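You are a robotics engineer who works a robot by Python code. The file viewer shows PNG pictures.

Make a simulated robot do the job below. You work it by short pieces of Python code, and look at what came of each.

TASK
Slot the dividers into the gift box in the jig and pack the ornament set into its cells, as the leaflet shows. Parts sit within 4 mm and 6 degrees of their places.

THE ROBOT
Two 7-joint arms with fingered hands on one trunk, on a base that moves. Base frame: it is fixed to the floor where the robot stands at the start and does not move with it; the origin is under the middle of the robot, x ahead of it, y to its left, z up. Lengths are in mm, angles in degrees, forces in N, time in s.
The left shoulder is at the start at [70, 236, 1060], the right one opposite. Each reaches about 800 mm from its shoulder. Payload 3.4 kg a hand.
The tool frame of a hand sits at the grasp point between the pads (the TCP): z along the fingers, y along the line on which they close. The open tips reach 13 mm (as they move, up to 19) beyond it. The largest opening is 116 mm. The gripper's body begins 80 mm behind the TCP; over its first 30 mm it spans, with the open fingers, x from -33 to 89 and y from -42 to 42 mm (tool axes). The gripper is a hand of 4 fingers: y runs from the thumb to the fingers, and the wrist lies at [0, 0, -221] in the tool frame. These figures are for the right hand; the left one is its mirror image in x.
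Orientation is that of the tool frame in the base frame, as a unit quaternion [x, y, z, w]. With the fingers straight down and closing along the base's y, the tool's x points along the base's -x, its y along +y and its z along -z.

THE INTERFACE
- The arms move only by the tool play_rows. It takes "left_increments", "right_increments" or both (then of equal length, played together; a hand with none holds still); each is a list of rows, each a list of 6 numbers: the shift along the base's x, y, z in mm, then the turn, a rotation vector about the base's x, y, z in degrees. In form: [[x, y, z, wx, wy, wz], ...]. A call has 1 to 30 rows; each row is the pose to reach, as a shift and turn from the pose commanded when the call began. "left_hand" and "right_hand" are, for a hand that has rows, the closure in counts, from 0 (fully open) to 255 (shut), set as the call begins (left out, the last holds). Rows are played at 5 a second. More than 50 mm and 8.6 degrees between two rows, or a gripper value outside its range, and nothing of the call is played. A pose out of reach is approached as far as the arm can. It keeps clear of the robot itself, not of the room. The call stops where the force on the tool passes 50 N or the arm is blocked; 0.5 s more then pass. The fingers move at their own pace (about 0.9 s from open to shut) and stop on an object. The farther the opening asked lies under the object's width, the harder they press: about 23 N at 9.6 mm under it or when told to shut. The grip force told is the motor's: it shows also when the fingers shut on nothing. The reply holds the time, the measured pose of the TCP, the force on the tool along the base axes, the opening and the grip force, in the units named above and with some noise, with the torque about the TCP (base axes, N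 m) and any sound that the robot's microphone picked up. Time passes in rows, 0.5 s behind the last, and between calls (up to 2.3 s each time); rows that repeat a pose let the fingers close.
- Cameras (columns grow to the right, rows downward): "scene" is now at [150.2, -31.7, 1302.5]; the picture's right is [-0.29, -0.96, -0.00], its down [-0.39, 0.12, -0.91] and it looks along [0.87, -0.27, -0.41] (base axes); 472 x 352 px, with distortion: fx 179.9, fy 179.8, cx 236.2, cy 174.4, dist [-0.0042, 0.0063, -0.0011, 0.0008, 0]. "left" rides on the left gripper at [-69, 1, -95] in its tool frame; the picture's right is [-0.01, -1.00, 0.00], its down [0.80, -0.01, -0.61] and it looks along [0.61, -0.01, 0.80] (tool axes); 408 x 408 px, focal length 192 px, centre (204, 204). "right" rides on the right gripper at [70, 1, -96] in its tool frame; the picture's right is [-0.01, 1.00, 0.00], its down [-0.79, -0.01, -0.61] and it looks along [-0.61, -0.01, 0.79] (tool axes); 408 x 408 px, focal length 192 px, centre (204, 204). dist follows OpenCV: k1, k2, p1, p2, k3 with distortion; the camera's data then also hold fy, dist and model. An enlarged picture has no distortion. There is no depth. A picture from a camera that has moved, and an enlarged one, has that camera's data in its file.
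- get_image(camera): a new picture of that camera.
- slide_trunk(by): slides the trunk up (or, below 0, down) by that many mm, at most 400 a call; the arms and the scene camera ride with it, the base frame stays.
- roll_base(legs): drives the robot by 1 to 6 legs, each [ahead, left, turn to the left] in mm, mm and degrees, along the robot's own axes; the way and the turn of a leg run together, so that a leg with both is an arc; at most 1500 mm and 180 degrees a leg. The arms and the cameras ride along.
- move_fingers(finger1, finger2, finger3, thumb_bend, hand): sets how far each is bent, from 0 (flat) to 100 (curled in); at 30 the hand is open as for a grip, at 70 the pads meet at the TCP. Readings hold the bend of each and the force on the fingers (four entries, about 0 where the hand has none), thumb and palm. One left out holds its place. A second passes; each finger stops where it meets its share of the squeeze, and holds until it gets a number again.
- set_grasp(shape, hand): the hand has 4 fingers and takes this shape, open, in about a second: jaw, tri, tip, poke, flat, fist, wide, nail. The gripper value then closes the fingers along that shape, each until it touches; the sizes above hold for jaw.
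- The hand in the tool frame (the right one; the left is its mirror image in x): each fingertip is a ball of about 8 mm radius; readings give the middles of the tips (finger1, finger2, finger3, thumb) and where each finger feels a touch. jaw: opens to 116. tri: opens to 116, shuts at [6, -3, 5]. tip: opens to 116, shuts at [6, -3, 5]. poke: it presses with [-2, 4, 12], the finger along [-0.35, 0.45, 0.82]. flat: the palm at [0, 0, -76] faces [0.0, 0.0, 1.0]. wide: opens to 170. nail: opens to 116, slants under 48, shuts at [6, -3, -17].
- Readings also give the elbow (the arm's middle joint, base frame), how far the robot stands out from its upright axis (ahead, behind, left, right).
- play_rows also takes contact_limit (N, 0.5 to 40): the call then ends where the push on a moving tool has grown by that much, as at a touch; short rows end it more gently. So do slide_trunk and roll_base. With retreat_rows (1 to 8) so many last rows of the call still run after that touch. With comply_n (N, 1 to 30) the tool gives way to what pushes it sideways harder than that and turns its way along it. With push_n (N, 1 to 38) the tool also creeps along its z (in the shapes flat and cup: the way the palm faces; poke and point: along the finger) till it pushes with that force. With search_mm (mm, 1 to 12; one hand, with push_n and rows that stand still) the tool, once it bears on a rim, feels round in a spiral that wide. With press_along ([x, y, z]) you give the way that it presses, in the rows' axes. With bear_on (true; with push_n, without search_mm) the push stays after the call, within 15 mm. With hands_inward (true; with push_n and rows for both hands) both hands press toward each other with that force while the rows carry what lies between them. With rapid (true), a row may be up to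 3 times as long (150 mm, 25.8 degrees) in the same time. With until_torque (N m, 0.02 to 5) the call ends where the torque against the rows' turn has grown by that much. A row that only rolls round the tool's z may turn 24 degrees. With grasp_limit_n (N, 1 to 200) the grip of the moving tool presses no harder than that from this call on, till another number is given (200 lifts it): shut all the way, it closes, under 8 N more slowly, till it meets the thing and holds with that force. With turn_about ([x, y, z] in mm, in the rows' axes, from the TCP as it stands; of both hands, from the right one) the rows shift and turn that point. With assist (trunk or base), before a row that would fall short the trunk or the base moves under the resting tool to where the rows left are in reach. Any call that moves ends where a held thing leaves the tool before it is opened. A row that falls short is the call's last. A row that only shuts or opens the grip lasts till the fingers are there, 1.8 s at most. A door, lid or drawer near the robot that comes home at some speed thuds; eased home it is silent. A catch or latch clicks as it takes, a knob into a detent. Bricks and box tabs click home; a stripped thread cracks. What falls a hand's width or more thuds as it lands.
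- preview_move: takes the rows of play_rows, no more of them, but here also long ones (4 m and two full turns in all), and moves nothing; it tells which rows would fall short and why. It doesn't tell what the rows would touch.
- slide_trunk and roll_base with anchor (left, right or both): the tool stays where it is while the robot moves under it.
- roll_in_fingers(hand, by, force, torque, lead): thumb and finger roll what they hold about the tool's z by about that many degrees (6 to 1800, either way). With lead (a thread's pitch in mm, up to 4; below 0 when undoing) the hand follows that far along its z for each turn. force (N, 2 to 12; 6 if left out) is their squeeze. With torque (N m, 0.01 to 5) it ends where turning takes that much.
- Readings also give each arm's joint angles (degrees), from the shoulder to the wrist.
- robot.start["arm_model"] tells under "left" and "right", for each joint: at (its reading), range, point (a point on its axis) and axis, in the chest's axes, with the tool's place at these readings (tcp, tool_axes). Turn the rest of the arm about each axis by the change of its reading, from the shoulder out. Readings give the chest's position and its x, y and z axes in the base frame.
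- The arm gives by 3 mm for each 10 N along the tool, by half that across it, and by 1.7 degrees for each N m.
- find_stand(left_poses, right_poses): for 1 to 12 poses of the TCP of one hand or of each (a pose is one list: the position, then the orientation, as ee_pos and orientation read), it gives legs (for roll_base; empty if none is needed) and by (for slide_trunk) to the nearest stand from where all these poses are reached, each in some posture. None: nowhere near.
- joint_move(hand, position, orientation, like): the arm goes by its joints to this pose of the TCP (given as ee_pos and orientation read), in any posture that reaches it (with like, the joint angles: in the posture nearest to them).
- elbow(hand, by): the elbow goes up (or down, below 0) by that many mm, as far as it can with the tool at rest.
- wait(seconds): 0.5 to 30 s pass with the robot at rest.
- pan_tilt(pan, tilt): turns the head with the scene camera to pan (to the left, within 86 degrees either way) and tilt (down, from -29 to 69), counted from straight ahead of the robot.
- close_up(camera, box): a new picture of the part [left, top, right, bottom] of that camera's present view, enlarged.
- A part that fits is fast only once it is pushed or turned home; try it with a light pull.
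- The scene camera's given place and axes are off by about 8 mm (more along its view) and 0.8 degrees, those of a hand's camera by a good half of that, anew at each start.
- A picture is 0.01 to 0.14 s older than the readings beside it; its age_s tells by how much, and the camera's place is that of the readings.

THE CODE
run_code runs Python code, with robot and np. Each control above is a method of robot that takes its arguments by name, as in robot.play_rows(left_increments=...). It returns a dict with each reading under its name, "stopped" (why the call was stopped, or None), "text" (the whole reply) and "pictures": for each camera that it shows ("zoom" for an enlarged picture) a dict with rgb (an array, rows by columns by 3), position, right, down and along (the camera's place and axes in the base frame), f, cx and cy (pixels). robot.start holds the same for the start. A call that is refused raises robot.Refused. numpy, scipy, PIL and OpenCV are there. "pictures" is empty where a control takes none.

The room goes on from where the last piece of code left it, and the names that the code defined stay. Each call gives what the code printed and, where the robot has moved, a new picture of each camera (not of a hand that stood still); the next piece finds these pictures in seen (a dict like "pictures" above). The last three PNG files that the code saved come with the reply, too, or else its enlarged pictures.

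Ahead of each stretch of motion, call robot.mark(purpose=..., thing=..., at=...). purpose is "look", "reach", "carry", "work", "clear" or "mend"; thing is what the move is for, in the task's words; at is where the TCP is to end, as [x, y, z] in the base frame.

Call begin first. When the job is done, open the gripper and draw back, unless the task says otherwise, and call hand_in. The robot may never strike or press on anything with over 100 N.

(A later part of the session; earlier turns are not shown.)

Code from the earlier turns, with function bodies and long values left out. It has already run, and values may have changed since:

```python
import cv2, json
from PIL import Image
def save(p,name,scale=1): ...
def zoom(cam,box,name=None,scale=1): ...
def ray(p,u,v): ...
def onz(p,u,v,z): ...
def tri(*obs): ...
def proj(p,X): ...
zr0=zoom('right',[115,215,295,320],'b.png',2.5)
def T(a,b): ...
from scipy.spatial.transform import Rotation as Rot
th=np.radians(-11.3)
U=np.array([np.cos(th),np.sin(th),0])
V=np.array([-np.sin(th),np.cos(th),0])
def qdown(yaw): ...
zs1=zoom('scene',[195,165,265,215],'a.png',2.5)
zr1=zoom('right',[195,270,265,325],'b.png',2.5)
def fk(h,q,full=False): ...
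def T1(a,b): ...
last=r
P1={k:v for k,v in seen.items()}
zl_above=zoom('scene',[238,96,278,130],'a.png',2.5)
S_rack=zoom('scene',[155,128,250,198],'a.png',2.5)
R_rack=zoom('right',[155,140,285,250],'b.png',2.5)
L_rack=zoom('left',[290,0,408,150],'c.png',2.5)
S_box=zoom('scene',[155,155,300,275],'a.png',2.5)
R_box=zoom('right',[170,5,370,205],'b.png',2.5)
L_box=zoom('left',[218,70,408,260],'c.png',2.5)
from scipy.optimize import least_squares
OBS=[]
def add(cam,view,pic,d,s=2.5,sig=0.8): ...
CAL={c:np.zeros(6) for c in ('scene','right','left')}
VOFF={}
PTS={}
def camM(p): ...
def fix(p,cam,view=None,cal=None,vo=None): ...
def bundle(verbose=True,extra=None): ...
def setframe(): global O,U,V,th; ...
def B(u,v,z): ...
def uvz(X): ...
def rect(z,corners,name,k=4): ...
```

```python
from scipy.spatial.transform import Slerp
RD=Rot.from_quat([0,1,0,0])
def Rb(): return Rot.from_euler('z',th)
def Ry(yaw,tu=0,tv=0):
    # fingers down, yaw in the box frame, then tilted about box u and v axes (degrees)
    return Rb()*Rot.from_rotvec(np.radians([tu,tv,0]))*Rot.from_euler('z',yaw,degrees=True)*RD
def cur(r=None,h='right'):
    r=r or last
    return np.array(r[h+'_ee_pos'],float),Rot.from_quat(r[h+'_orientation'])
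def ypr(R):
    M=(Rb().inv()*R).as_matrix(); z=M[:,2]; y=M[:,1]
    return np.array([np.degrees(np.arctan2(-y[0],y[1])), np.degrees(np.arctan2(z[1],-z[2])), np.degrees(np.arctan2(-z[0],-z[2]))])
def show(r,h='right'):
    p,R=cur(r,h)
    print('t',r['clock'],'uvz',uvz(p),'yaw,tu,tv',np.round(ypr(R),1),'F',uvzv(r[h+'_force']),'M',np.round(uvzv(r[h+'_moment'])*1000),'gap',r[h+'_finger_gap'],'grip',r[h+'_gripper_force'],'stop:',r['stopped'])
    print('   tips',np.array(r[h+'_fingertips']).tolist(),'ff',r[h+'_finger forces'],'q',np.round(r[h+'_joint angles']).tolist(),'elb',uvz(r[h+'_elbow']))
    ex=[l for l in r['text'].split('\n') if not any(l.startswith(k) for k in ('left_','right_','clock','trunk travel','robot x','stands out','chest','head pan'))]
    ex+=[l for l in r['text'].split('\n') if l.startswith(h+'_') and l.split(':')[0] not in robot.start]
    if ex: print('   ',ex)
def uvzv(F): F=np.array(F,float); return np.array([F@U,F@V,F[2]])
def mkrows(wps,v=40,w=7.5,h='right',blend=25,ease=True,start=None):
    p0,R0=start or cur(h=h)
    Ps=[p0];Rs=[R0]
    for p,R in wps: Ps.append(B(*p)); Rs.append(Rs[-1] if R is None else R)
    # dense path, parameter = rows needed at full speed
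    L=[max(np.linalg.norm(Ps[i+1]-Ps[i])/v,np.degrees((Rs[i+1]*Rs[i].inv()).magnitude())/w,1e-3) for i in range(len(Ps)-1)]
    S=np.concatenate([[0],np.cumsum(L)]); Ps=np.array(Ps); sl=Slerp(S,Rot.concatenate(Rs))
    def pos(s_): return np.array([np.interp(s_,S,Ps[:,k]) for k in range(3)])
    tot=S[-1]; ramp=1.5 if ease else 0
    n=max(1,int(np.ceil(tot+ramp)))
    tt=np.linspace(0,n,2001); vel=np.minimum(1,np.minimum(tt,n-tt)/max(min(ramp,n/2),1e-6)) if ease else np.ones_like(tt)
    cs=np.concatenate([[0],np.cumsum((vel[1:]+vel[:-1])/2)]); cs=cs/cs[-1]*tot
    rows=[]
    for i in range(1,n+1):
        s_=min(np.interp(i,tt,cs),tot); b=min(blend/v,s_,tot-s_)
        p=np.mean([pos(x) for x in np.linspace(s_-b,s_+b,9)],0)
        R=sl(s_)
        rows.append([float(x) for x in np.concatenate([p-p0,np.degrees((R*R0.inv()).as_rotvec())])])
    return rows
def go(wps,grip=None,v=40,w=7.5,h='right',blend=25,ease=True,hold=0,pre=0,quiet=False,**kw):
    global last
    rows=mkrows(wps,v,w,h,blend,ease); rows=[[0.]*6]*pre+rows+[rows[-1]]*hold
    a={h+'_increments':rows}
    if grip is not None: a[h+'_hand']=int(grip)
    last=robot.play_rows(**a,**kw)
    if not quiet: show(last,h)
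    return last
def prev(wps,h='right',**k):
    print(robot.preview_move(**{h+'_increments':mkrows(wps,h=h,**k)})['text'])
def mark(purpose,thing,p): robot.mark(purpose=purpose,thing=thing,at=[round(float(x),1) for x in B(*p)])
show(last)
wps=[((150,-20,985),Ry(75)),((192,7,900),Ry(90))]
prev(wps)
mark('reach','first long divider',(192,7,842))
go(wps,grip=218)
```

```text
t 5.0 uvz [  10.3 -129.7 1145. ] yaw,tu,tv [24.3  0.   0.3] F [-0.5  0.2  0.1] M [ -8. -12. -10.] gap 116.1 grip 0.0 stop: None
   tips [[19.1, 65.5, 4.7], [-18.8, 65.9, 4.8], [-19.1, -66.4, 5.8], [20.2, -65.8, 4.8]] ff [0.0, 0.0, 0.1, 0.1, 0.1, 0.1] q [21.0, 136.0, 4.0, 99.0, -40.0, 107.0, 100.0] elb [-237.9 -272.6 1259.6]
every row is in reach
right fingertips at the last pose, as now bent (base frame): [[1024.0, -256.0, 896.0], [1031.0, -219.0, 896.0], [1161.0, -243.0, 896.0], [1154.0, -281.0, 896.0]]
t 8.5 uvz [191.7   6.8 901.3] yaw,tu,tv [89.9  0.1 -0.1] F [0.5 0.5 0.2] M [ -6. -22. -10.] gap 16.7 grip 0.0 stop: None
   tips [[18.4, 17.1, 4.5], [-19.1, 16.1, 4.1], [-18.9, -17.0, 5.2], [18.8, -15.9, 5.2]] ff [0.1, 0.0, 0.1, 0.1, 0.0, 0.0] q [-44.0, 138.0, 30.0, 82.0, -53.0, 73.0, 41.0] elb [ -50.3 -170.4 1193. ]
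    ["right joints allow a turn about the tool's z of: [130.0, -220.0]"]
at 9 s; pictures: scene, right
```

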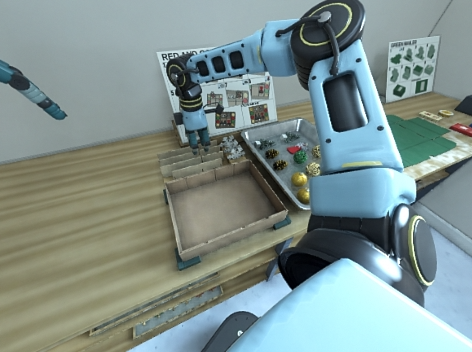

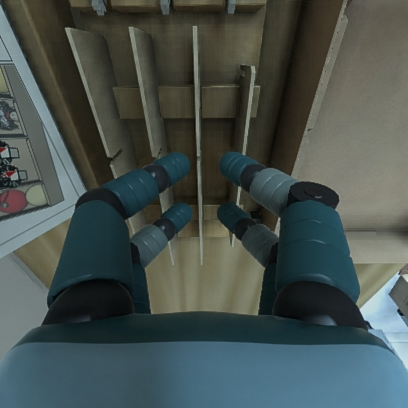

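```python
R2=zoom('right',[0,0,408,408],'a.png',2.5)
R2z=zoom('right',[110,130,300,290],'b.png',2.5)
S2=zoom('scene',[165,100,245,170],'c.png',2.5)
last2=last
```

```text
at 9 s; pictures: a.png, b.png, c.png
```

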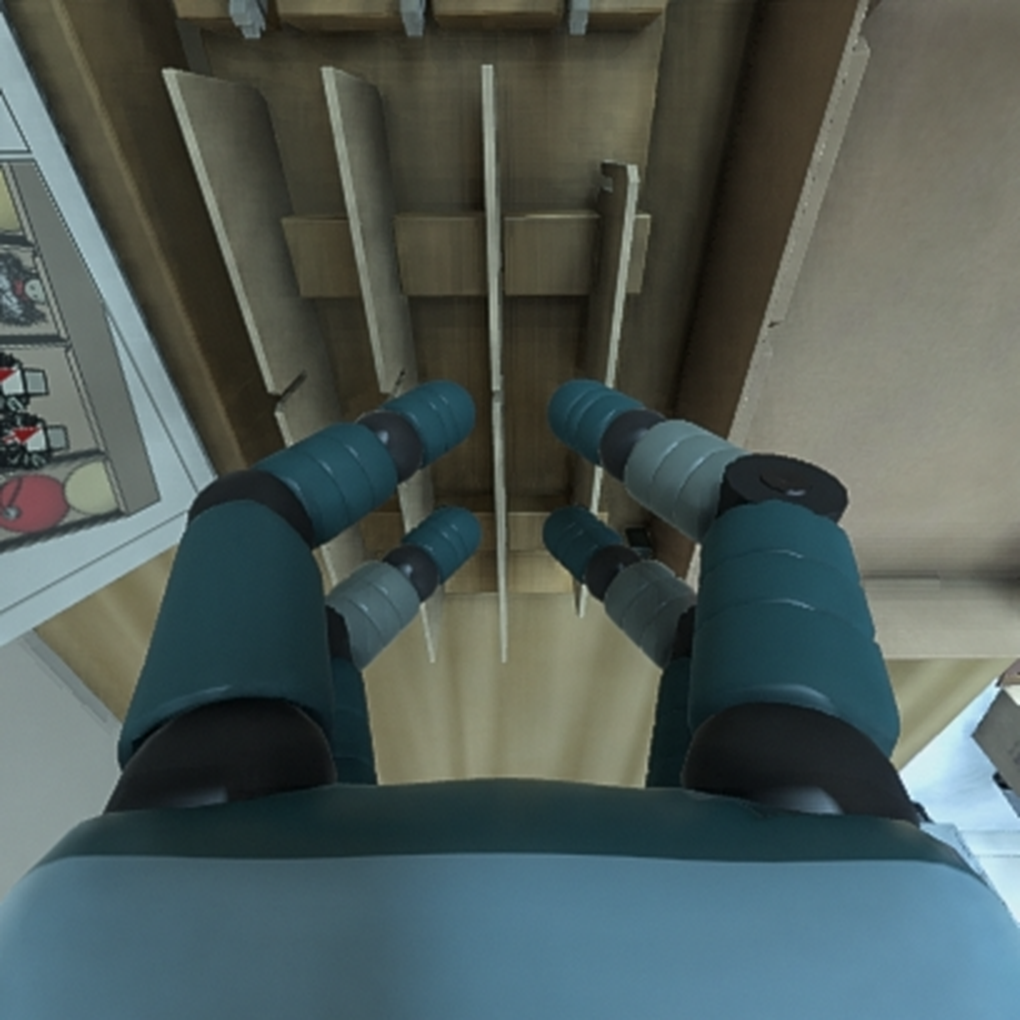

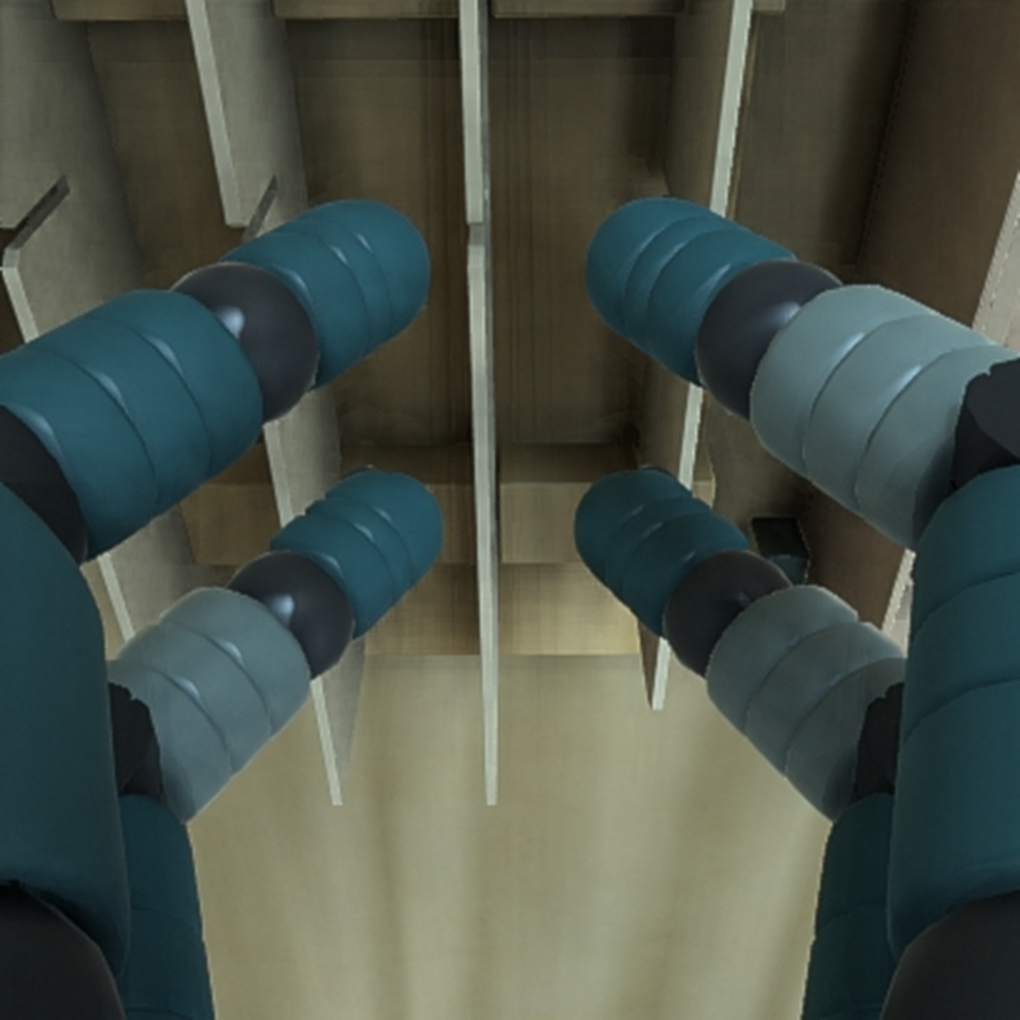

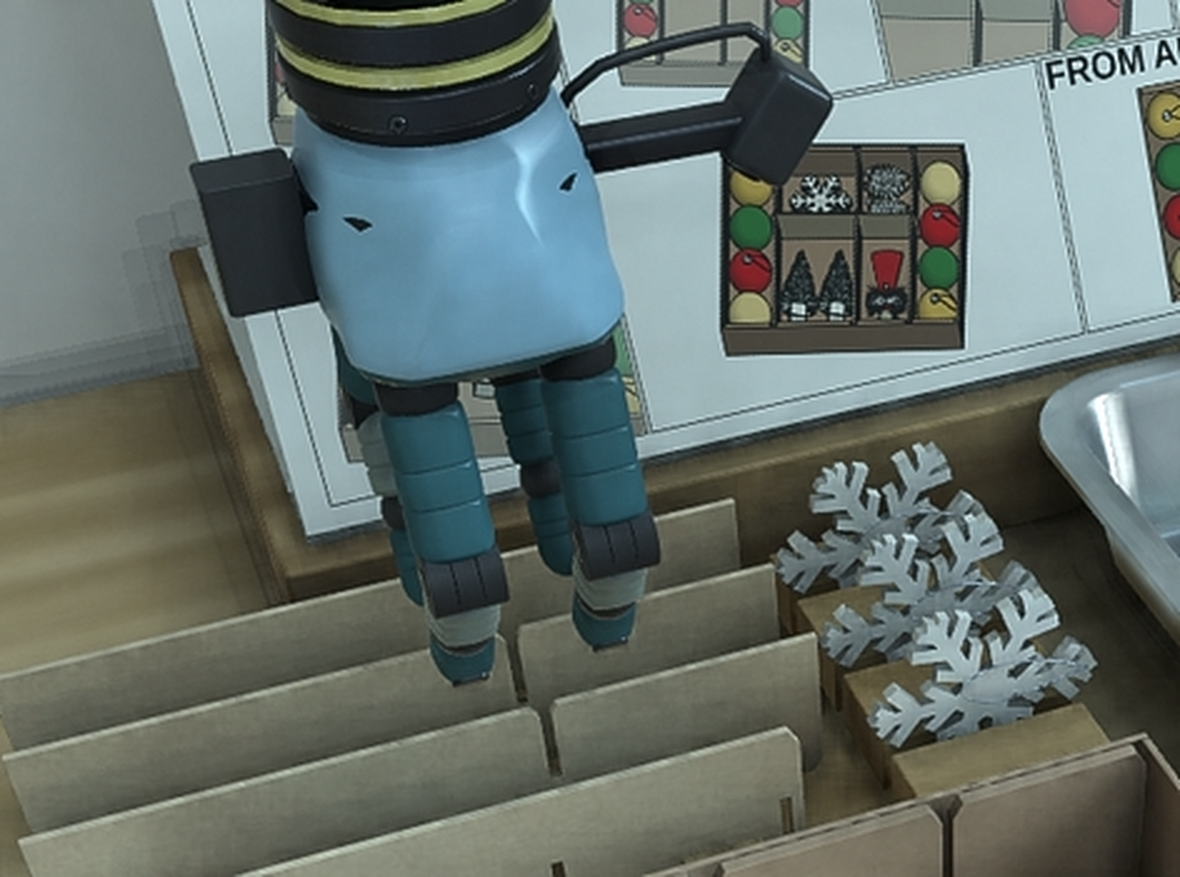

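```python
add('right','r2',R2,dict(D3R=(167,70),D2R=(327,68),D1R=(487,66),CR=(633,166)),sig=0.6)
add('right','r2',R2z,dict(D1L=(491,804),D2L=(337,804),CL=(657,709),N1=(476,226),N2=(241,229)),sig=0.8)
add('scene','s2',S2,dict(D3R=(733,500),D2R=(772,563),D1R=(815,632),CR=(785,728),D3L=(-1,677),D2L=(5,755),D1L=(20,841),BR=(1144,734),leafBL=(306,536),N1=(545,704),N2=(511,627)),sig=0.9)
add('scene','s1',S_rack,dict(N1=(576,354),N2=(540,281),N3=(508,213)))
add('right','r1',R_rack,dict(N1=(533,572),N2=(484,651),N3=(439,724)))
TIPOBS=[]
def addtips(pic,r,d,s=2.5,cam='right'):
    p,R=cur(r)
    for t,(x,y) in d: TIPOBS.append((cam,pic,p+R.apply(t),x/s,y/s))
addtips(R2z,last2,[((19,16.5,4.8),(660,271)),((-19,16.5,4.8),(636,531)),((-19,-16.5,4.8),(382,531)),((19,-16.5,4.8),(357,272))])
def extra(C,Vv,Pn):
    r=[]
    for cam,pic,X,u,v in TIPOBS:
        r.append((proj(fix(pic,cam,cal=C[cam],vo=np.zeros(6)),X)-[u,v])/1.5)
    # level box top and floor
    zt=np.array([Pn[n][2] for n in ('FL','FR','BL','BR')]); r.append((zt-zt.mean())/0.3)
    zt=np.array([Pn[n][2] for n in ('D1L','D1R','D2L','D2R','D3L','D3R')]); r.append((zt-zt.mean())/0.2)
    return np.concatenate(r)
sol=bundle(extra=extra); print(sol.fun[-18:-10])
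for n in sorted(PTS): print(n,uvz(PTS[n]))
```

```text
res r2 CR [0.  6.5]
res s2 D3L [-2.8  0.3]
rms 0.8544137836495436
scene [-0.72, -3.42, 10.78, 0.4, -0.06, -0.27]
right [-0.25, 0.62, -2.17, 0.23, -0.28, -0.09]
left [4.35, -0.77, -9.96, 0.88, 0.02, -0.06]
l1 [0.14, -0.11, 0.09, 0.02, -0.06, 0.01]
r0 [-0.34, 0.46, 0.2, 0.04, -0.1, 0.22]
r1 [-0.13, -0.44, -0.1, -0.06, -0.04, -0.08]
r2 [-0.07, 0.6, -0.04, -0.13, 0.03, -0.01]
s0 [-0.36, -0.16, -0.19, 0.01, -0.01, -0.02]
s1 [0.4, -0.04, -0.18, -0.01, -0.01, -0.01]
s2 [-0.27, 0.0, 0.23, -0.01, 0.01, 0.03]
[-0.3 -1.1  0.   0.7  0.7  1.1 -0.2 -0.6]
BL [117.9 140.  854.6]
BR [ 117.6 -143.5  854.7]
CL [160.8 111.  853.3]
CR [160.5 -55.2 852.8]
D1L [197.1 144.7 853.1]
D1R [196.3 -76.3 853.1]
D2L [233.1 144.4 853.1]
D2R [232.4 -76.5 853.1]
D3L [268.5 143.2 853.1]
D3R [268.7 -76.6 853.1]
FL [-108.   140.2  854.7]
FR [-110.2 -143.   854.9]
N1 [196.7   2.8 852.5]
N2 [232.3   2.8 853.1]
N3 [269.8   3.8 852.4]
leafBL [300.2  48.1 853.4]
s1 [112.6  79.7 802.7]
s2 [112.6 -15.3 802.5]
s3 [112.4 -82.2 802.6]
at 9 s; pictures: none, as the robot has not moved
```

```python
OBS[:]=[o for o in OBS if not ((o[1]=='r2' and o[3]=='CR') or (o[1]=='s2' and o[3]=='D3L'))]
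sol=bundle(extra=extra); setframe(); print(O,np.degrees(th))
for n in sorted(PTS): print(n,uvz(PTS[n]))
show(last)
def intool(pic,r,x,y,xt,s=2.5,axis=0):
    p,R=cur(r); o,d=ray(fix(pic,'right'),x/s,y/s); o=R.inv().apply(o-p); d=R.inv().apply(d)
    return o+d*(xt-o[axis])/d[axis]
for n,pic,a in [('tip',R2z,(357,272)),('dip',R2z,(243,343)),('tipR',R2z,(660,271)),('dipR',R2z,(775,338)),('pip',R2,(255,520)),('pipR',R2,(770,520)),('mcp',R2,(222,790))]:
    print(n,intool(pic,last2,a[0],a[1],19))
```

```text
res s1 N2 [2.5 0.4]
res r2 N1 [-0.5  2.5]
res r2 N2 [-0.7  2.7]
rms 0.6462937189985611
scene [-1.36, -2.93, 10.81, 0.45, -0.03, -0.29]
right [-0.38, 0.51, -2.32, 0.18, -0.21, -0.14]
left [4.33, -0.67, -9.9, 0.88, 0.0, -0.09]
l1 [0.14, -0.11, 0.09, 0.02, -0.06, 0.01]
r0 [-0.48, 0.47, 0.17, 0.04, -0.07, 0.17]
r1 [-0.13, -0.37, -0.14, -0.06, -0.03, -0.11]
r2 [-0.05, 0.5, 0.0, -0.09, 0.02, 0.04]
s0 [-0.37, -0.19, -0.17, 0.02, -0.0, -0.01]
s1 [0.26, -0.03, -0.09, -0.01, -0.01, 0.0]
s2 [-0.13, 0.0, 0.13, -0.02, 0.01, 0.01]
[ 906.7 -224.1    0. ] -10.772931666244352
BL [113.1 141.9 854.8]
BR [ 113.7 -141.6  854.9]
CL [156.  113.  853.5]
CR [156.1 -52.6 853.3]
D1L [192.2 146.7 853.4]
D1R [192.4 -74.4 853.3]
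D2L [228.2 146.6 853.3]
D2R [228.4 -74.4 853.3]
D3L [264.1 146.5 853.3]
D3R [264.7 -74.4 853.3]
FL [-112.8  141.5  854.9]
FR [-114.  -141.8  855.1]
N1 [192.4   4.8 852.6]
N2 [228.1   4.9 853.2]
N3 [265.3   6.2 852.8]
leafBL [295.5  50.5 853.8]
s1 [107.9  81.5 803.1]
s2 [108.3 -13.4 802.8]
s3 [108.3 -80.3 802.9]
t 8.5 uvz [187.4   8.6 901.3] yaw,tu,tv [90.1  0.1 -0.1] F [0.5 0.5 0.2] M [ -6. -22. -10.] gap 16.7 grip 0.0 stop: None
   tips [[18.4, 17.1, 4.5], [-19.1, 16.1, 4.1], [-18.9, -17.0, 5.2], [18.8, -15.9, 5.2]] ff [0.1, 0.0, 0.1, 0.1, 0.0, 0.0] q [-44.0, 138.0, 30.0, 82.0, -53.0, 73.0, 41.0] elb [ -54.1 -169.3 1193. ]
    ["right joints allow a turn about the tool's z of: [130.0, -220.0]"]
tip [ 19.  -16.4   4.3]
dip [ 19.  -25.7 -11. ]
tipR [19.  16.5  3.9]
dipR [ 19.   25.9 -10.8]
pip [ 19.  -43.3 -35.3]
pipR [ 19.   43.  -36.1]
mcp [ 19.  -28.3 -78. ]
at 9 s; pictures: none, as the robot has not moved
```

```python
go([((192.3,5,878),Ry(90)),((192.3,5,846),None)],grip=229,v=15,blend=10,contact_limit=6)
R3=zoom('right',[0,0,408,408],'a.png',2.5)
R3z=zoom('right',[110,100,300,290],'b.png',2.5); last3=last
```

```text
t 11.3 uvz [191.3   6.2 846.6] yaw,tu,tv [90.1  0.1 -0.1] F [0.4 0.7 0.3] M [-10.  -2.  10.] gap 11.8 grip 0.1 stop: None
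   tips [[19.1, 13.4, 3.8], [-18.9, 13.9, 3.3], [-19.5, -14.3, 4.0], [19.5, -14.0, 5.2]] ff [0.0, 0.0, 0.1, 0.0, 0.0, 0.0] q [-50.0, 138.0, 29.0, 82.0, -54.0, 66.0, 41.0] elb [ -40.5 -164.4 1174.8]
    ["right joints allow a turn about the tool's z of: [130.0, -220.0]"]
at 11 s; pictures: scene, right, a.png, b.png
```

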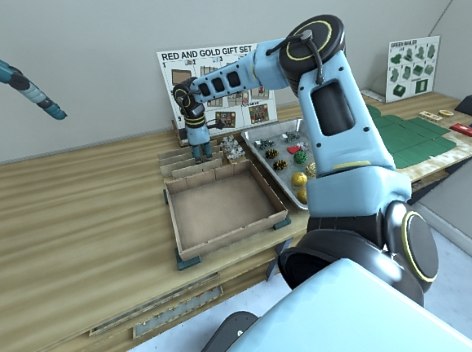

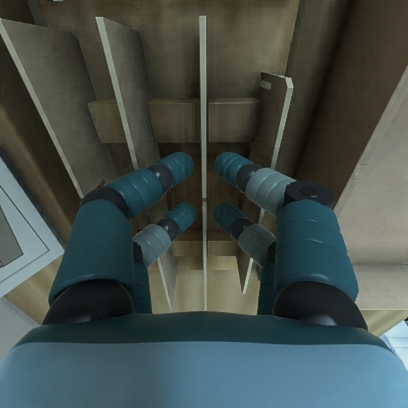

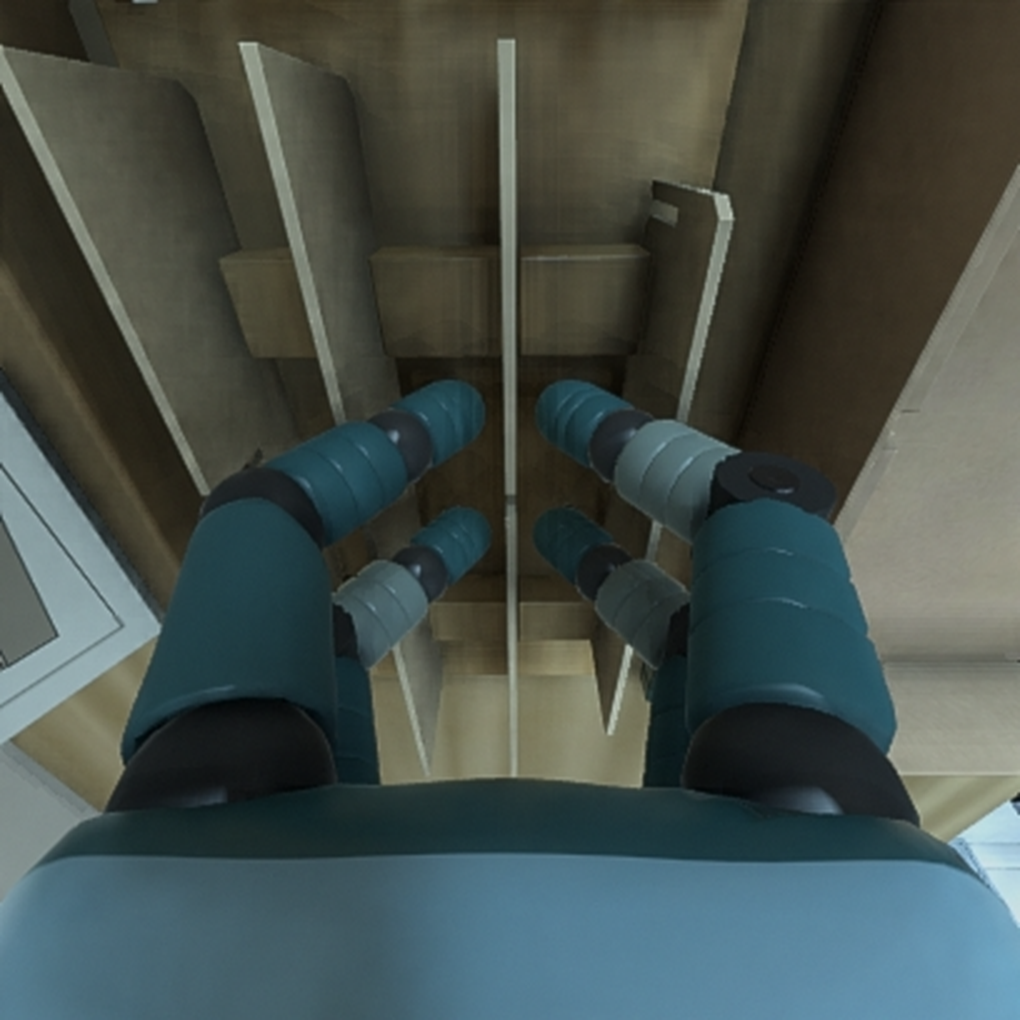

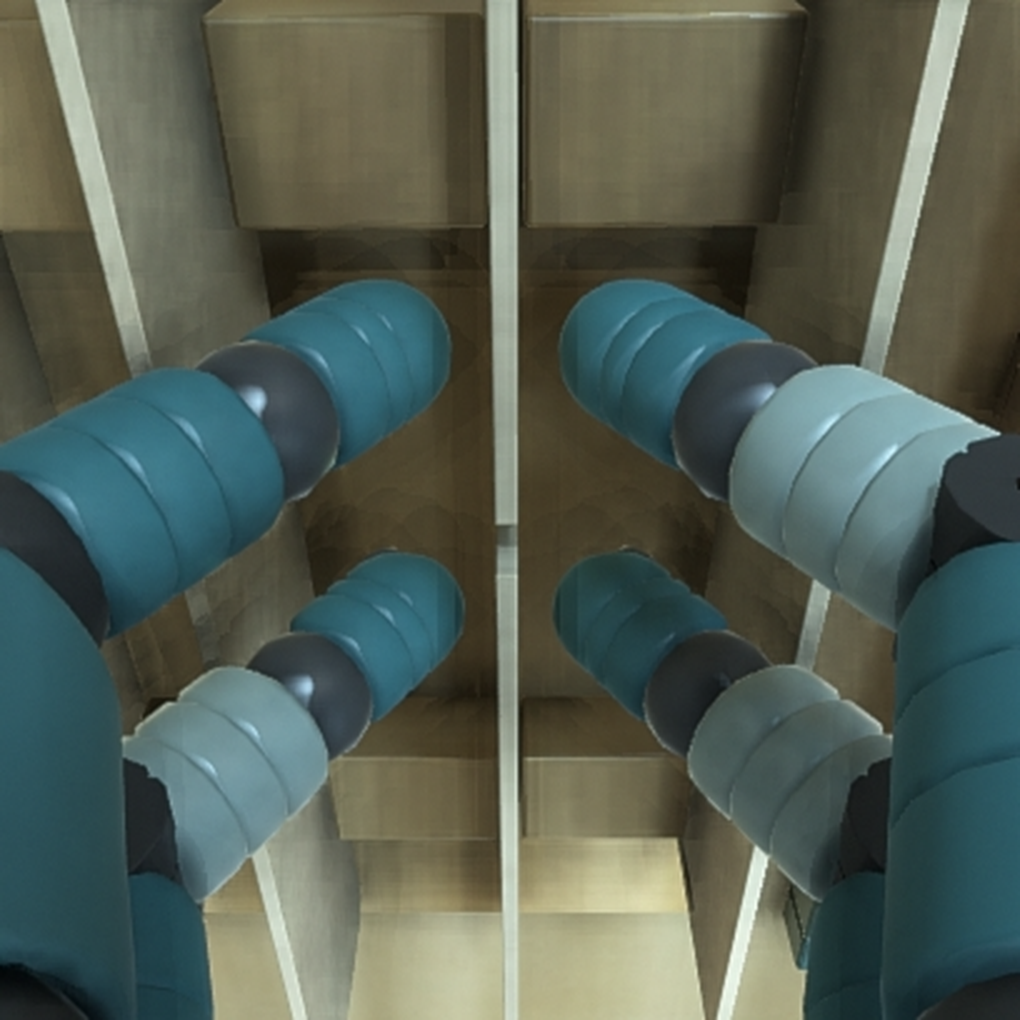

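```python
add('right','r3',R3,dict(D2R=(247,43),D1R=(506,40),CR=(726,219),CL=(611,728),D2L=(428,776)),sig=0.6)
OBS[:]=[o for o in OBS if not (o[1]=='r3' and o[3] in('CL',))]
add('right','r3',R3z,dict(N1=(507,548)),sig=1.0)
def still(n=3,grip=None,h='right',**kw):
    global last
    a={h+'_increments':[[0.]*6]*n}
    if grip is not None: a[h+'_hand']=int(grip)
    last=robot.play_rows(**a,**kw); show(last,h); return last
still(1,255,grasp_limit_n=15)
mark('carry','first long divider',(30,81.4,846))
p=uvz(cur()[0])
go([((p[0],p[1],900),None),((185,12,925),Ry(95)),((30,81.4,925),Ry(180)),((30,81.4,905),None)],v=30,w=9,blend=15)
R4=zoom('right',[0,0,408,408],'a.png',2.5); last4=last
S4=zoom('scene',[150,130,300,275],'b.png',2.5)
```

```text
t 12.5 uvz [191.3   6.2 846.2] yaw,tu,tv [90.1  0.1 -0.1] F [-0.3 -0.3 -0.2] M [ 8. 12. 40.] gap 0.0 grip 15.3 stop: None
   tips [[19.5, 7.6, 4.1], [-19.2, 7.3, 3.4], [-18.7, -5.9, 3.7], [18.2, -5.0, 5.0]] ff [13.9, 13.4, 12.1, 0.0, 15.5, 0.0] q [-50.0, 138.0, 29.0, 82.0, -54.0, 66.0, 41.0] elb [ -40.5 -164.4 1174.8]
    ["right joints allow a turn about the tool's z of: [130.0, -220.0]", 'right_mean force: [0.1, -0.32, 0.27]', 'right_touch: [[19.1, 2.0, 4.0], [-19.2, 1.2, 4.1], [-18.6, -1.1, 4.0], [18.7, -0.4, 4.7]]']
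t 16.1 uvz [ 30.3  80.5 904.2] yaw,tu,tv [180.  -0.  -0.] F [ 0.   0.4 -0.1] M [-22. -45. -20.] gap 0.0 grip 14.9 stop: None
   tips [[19.5, 7.6, 4.1], [-19.2, 7.3, 3.4], [-18.7, -5.9, 3.7], [18.2, -5.0, 5.0]] ff [14.8, 12.9, 12.6, 0.1, 15.1, 0.0] q [-38.0, 132.0, 43.0, 117.0, -63.0, 73.0, -14.0] elb [ -71.9 -197.4 1203.8]
    ["right joints allow a turn about the tool's z of: [190.0, -160.0]", 'right_touch: [[19.5, 2.6, 3.4], [-17.8, 1.6, 3.9], [-19.7, -1.6, 3.6], [17.9, -0.8, 3.9]]']
at 16 s; pictures: scene, right, a.png, b.png
```

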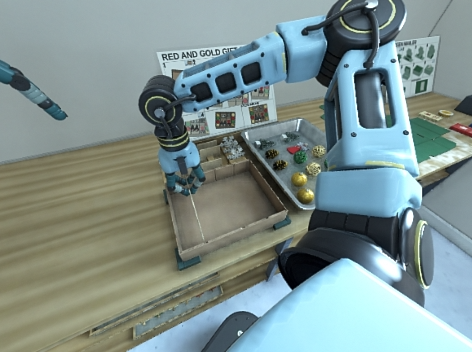

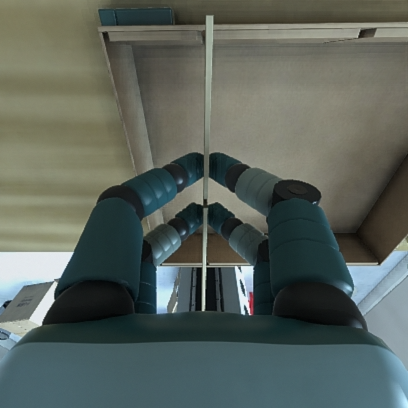

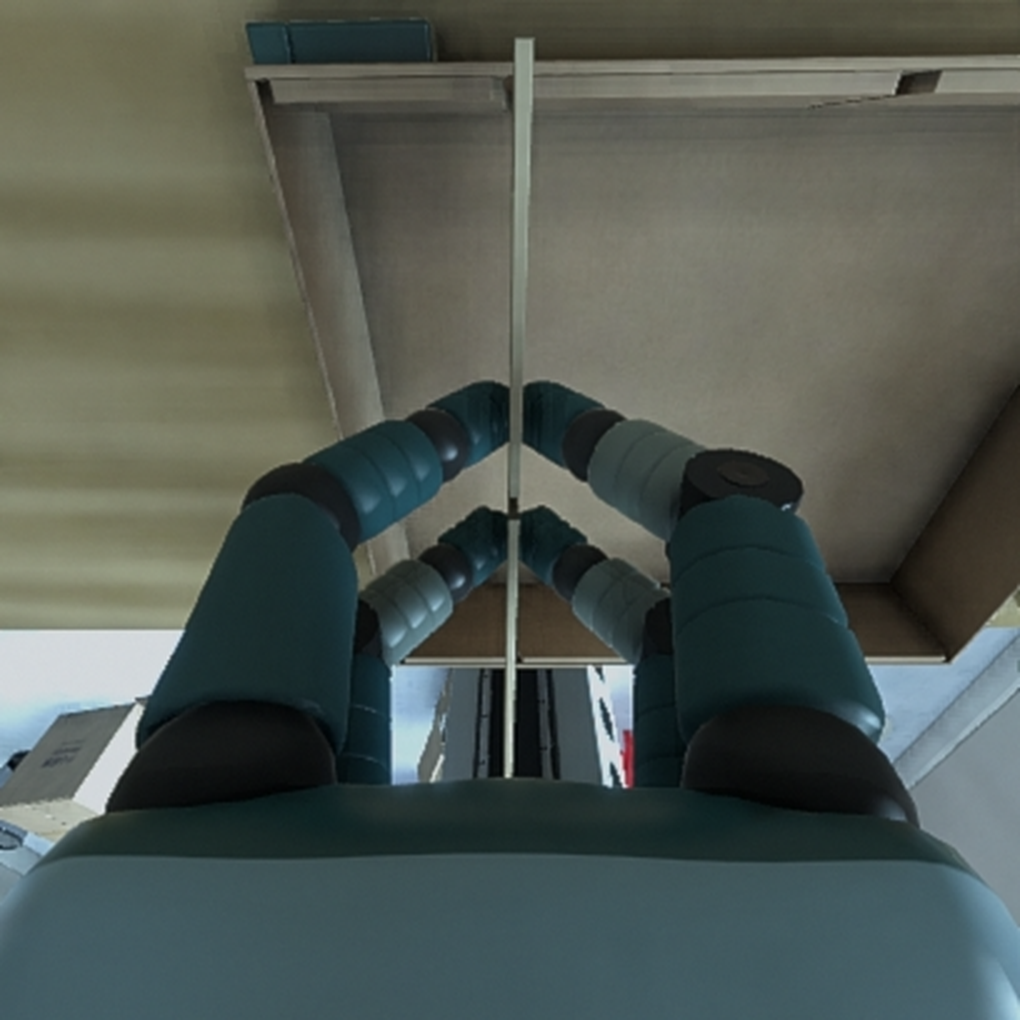

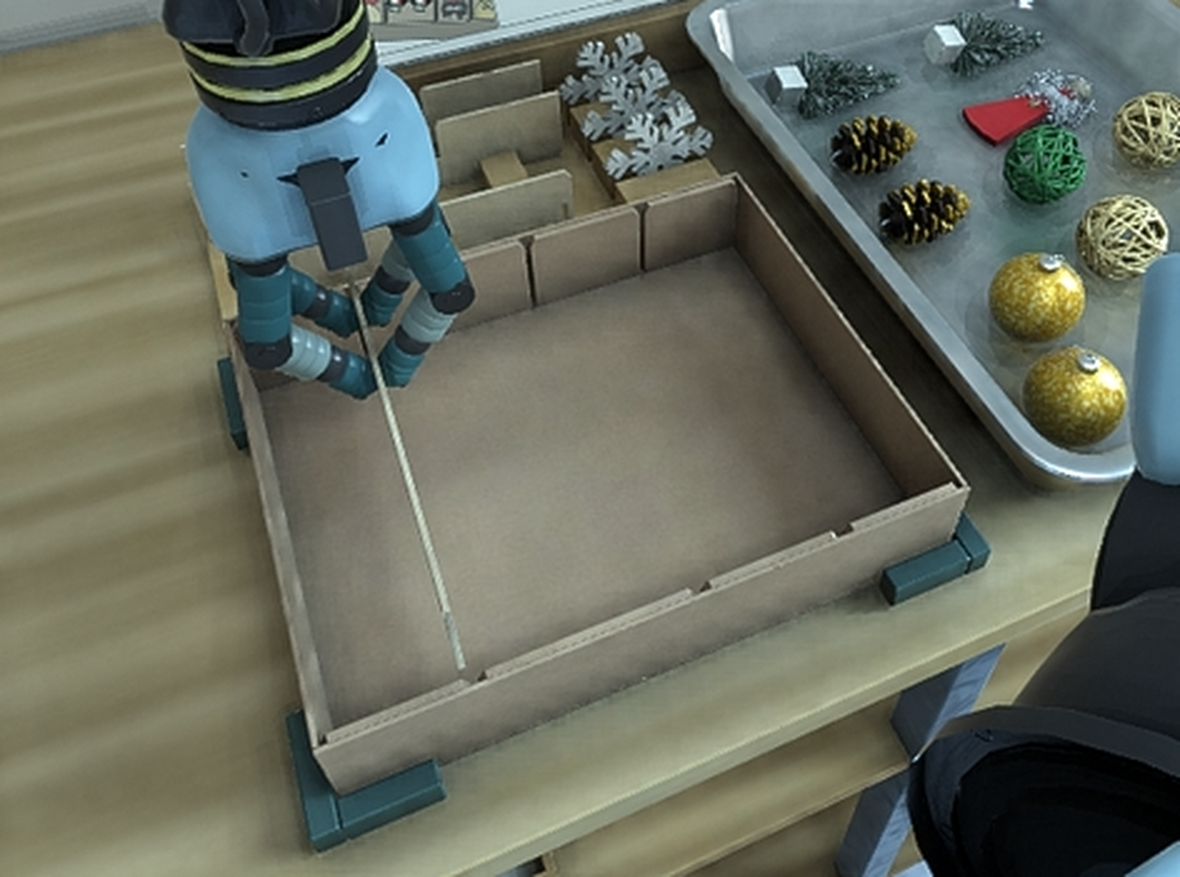

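```python
R4a=zoom('right',[170,0,240,70],'a.png',2)
R4b=zoom('right',[170,235,240,305],'b.png',2)
S4a=zoom('scene',[185,210,225,250],'c.png',2)
```

```text
at 16 s; pictures: a.png, b.png, c.png
```

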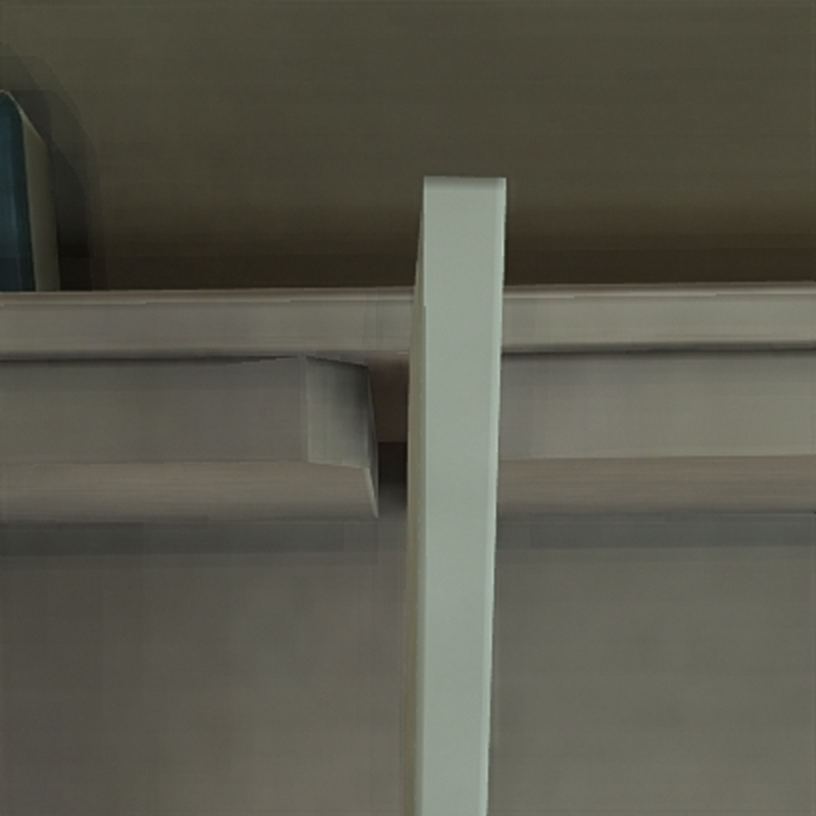

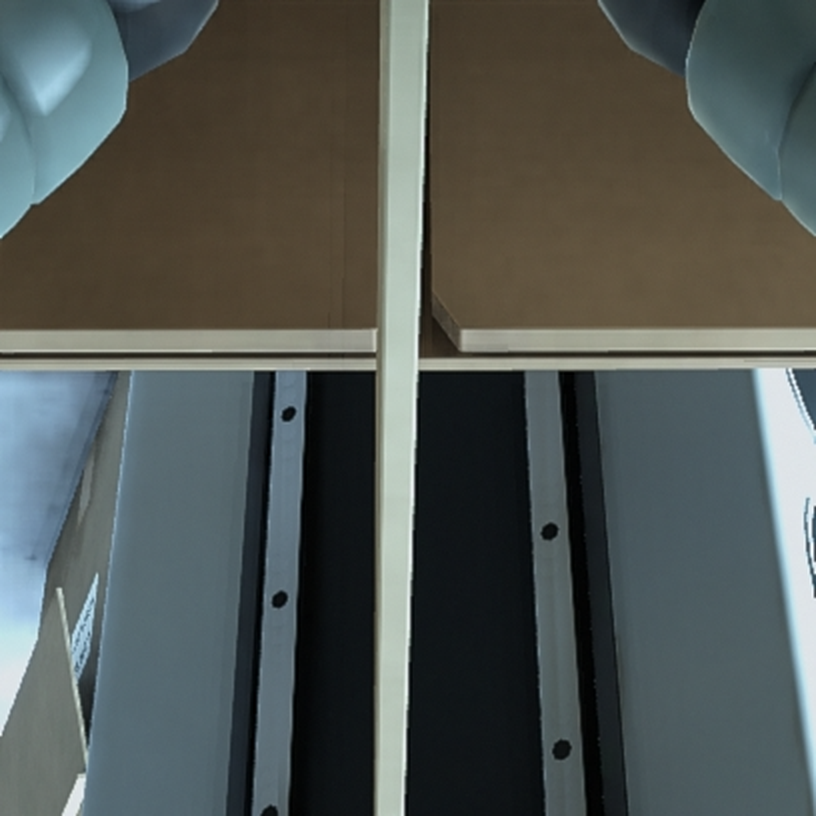

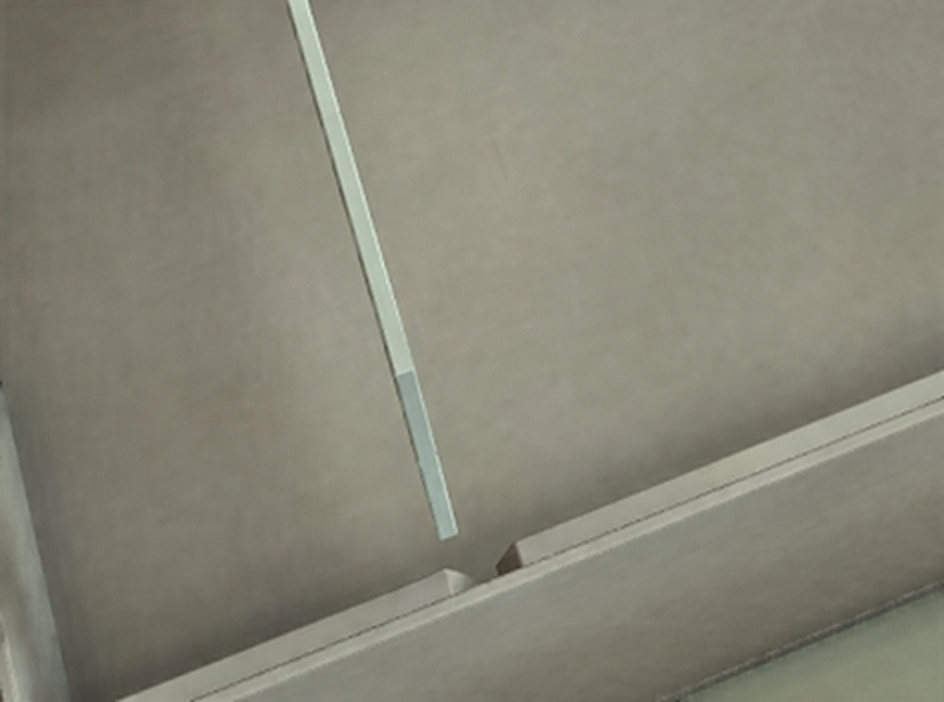

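```python
add('right','r4',R4,dict(BL=(246,67),FR=(947,664),s2=(810,108)),sig=0.7)
add('scene','s4',S4,dict(FL=(313,746),FR=(970,489),BR=(736,172),s2=(534,305),s3=(642,271),CR=(564,169),D2R=(558,90),D3R=(539,60)),sig=0.9)
add('right','r4',R4a,dict(b1L=(308,462)),s=2,sig=1.2)
add('right','r4',R4b,dict(f1R=(462,329)),s=2,sig=1.2)
add('scene','s4',S4a,dict(f1R=(516,541)),s=2,sig=2)
OBS[:]=[o for o in OBS if o[3]!='b1L']
sol=bundle(extra=extra)
for n in sorted(PTS): print(n,uvz(PTS[n]))
def hz(pic,x,y,z,s=2.5,cam='right',view=None): return uvz(onz(fix(pic,cam,view),x/s,y/s,z))
zt=PTS['BL'][2]
print('back: wall outer',hz(R4a,300,290,zt,2,view='r4'),'inner',hz(R4a,300,355,zt,2,view='r4'),'chamfer',hz(R4a,308,462,zt-1,2,view='r4'),'slot edge',hz(R4a,368,467,zt-6,2,view='r4'),hz(R4a,378,517,803,2,view='r4'))
print('front: chamfer',hz(R4b,462,329,zt-1,2,view='r4'),'edge',hz(R4b,432,292,zt-6,2,view='r4'),'outer',hz(R4b,500,370,zt,2,view='r4'))
print('slot2',hz(R4,900,82,zt-1,view='r4'),hz(R4,939,82,zt-1,view='r4'))
dz=904.2+7.1
print('div end',hz(R4a,424,177,dz,2,view='r4'),hz(R4a,506,177,dz,2,view='r4'),'mid',hz(R4b,406,5,dz,2,view='r4'),'far',hz(R4b,391,810,dz,2,view='r4'))
print('scene top end',hz(S4a,406,373,dz,2,'scene','s4'),'bottom end',hz(S4a,449,538,dz-44,2,'scene','s4'),'top mid',hz(S4a,299,2,dz,2,'scene','s4'))
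print('scene slot',hz(S4a,516,541,zt-1,2,'scene','s4'),hz(S4a,445,569,zt-1,2,'scene','s4'))
```

```text
res s1 N2 [2.5 0.4]
res r2 N1 [-0.2  4.5]
res r2 N2 [-0.8  2.9]
rms 0.6637776440157601
scene [-1.24, -3.12, 11.65, 0.49, -0.03, -0.27]
right [-0.32, 0.32, -2.09, 0.09, -0.24, -0.17]
left [5.21, -1.14, -9.66, 0.89, 0.03, -0.05]
l1 [0.16, -0.12, 0.08, 0.02, -0.06, 0.01]
r0 [-0.26, 0.6, 0.07, 0.06, -0.04, 0.13]
r1 [-0.15, -0.41, -0.04, -0.07, -0.02, -0.16]
r2 [0.11, -0.01, 0.39, -0.14, -0.0, 0.0]
r3 [-0.09, 0.5, -0.27, 0.04, -0.0, -0.03]
r4 [-0.1, 0.05, -0.16, 0.01, 0.04, 0.12]
s0 [-0.12, -0.22, -0.3, 0.03, 0.01, -0.03]
s1 [0.28, -0.04, -0.04, -0.0, -0.02, -0.01]
s2 [-0.11, -0.0, 0.16, -0.01, -0.01, 0.0]
s4 [-0.05, 0.01, -0.03, -0.01, 0.02, 0.03]
BL [114.  141.3 855.1]
BR [ 114.3 -141.9  855.2]
CL [156.6 112.4 854. ]
CR [156.9 -53.2 853.5]
D1L [192.8 146.1 853.9]
D1R [192.8 -74.8 853.8]
D2L [228.7 145.9 853.8]
D2R [228.7 -74.8 853.9]
D3L [264.6 145.8 853.8]
D3R [264.9 -74.8 853.8]
FL [-111.8  141.   855.2]
FR [-113.6 -141.8  855.3]
N1 [192.7   4.7 853.7]
N2 [228.4   4.4 853.8]
N3 [265.7   5.7 853.4]
f1R [-108.5   75.2  855.2]
leafBL [295.9  49.9 854.4]
s1 [108.5  81.  803.6]
s2 [108.2 -14.1 804. ]
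s3 [108.9 -80.6 803.4]
back: wall outer [114.4  85.5 855.1] inner [112.1  85.6 855.1] chamfer [108.1  85.4 854.1] slot edge [108.1  82.4 849.1] [108.   82.4 803. ]
front: chamfer [-110.2   75.2  854.1] edge [-110.4   78.5  849.1] outer [-116.3   70.9  855.1]
slot2 [110.4 -10.2 854.1] [110.4 -19.2 854.1]
div end [111.3  79.7 911.3] [111.3  77.3 911.3] mid [  1.4  80.8 911.3] far [-98.5  82.5 911.3]
scene top end [-110.2   82.9  911.3] bottom end [-110.5   83.4  867.3] top mid [-55.   81.6 911.3]
scene slot [-108.    75.2  854.1] [-107.9   84.9  854.1]
at 16 s; pictures: none, as the robot has not moved
```

```python
def rel(du=0,dv=0,dz=0,yaw=0,tu=0,tv=0,h='right'):
    p,R=cur(h=h); p=uvz(p)
    return (tuple(p+[du,dv,dz]), Rb()*Rot.from_rotvec(np.radians([tu,tv,0]))*Rot.from_euler('z',yaw,degrees=True)*Rb().inv()*R)
go([rel(0.2,0,-4,1.3),rel(0.2,0,-60,1.3)],v=5,w=1.5,blend=1,contact_limit=5)
R5=zoom('right',[0,0,408,408],'a.png',2.5)
S5=zoom('scene',[150,150,260,270],'b.png',2.5)
```

```text
t 19.5 uvz [ 30.3  81.9 846. ] yaw,tu,tv [-178.9   -0.     0.1] F [-0.7  0.7 -0.7] M [-23.  16.  10.] gap 0.0 grip 14.7 stop: None
   tips [[19.5, 7.6, 4.1], [-19.2, 7.3, 3.4], [-18.7, -5.9, 3.7], [18.2, -5.0, 5.0]] ff [14.6, 12.9, 12.3, 0.1, 15.1, 0.0] q [-45.0, 133.0, 40.0, 118.0, -69.0, 65.0, -13.0] elb [ -57.  -188.7 1184.4]
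    ["right joints allow a turn about the tool's z of: [190.0, -160.0]", 'right_touch: [[18.7, 2.7, 5.0], [-18.4, 1.4, 3.8], [-19.4, -0.8, 3.8], [18.0, 1.0, 4.1]]']
at 20 s; pictures: scene, right, a.png, b.png
```

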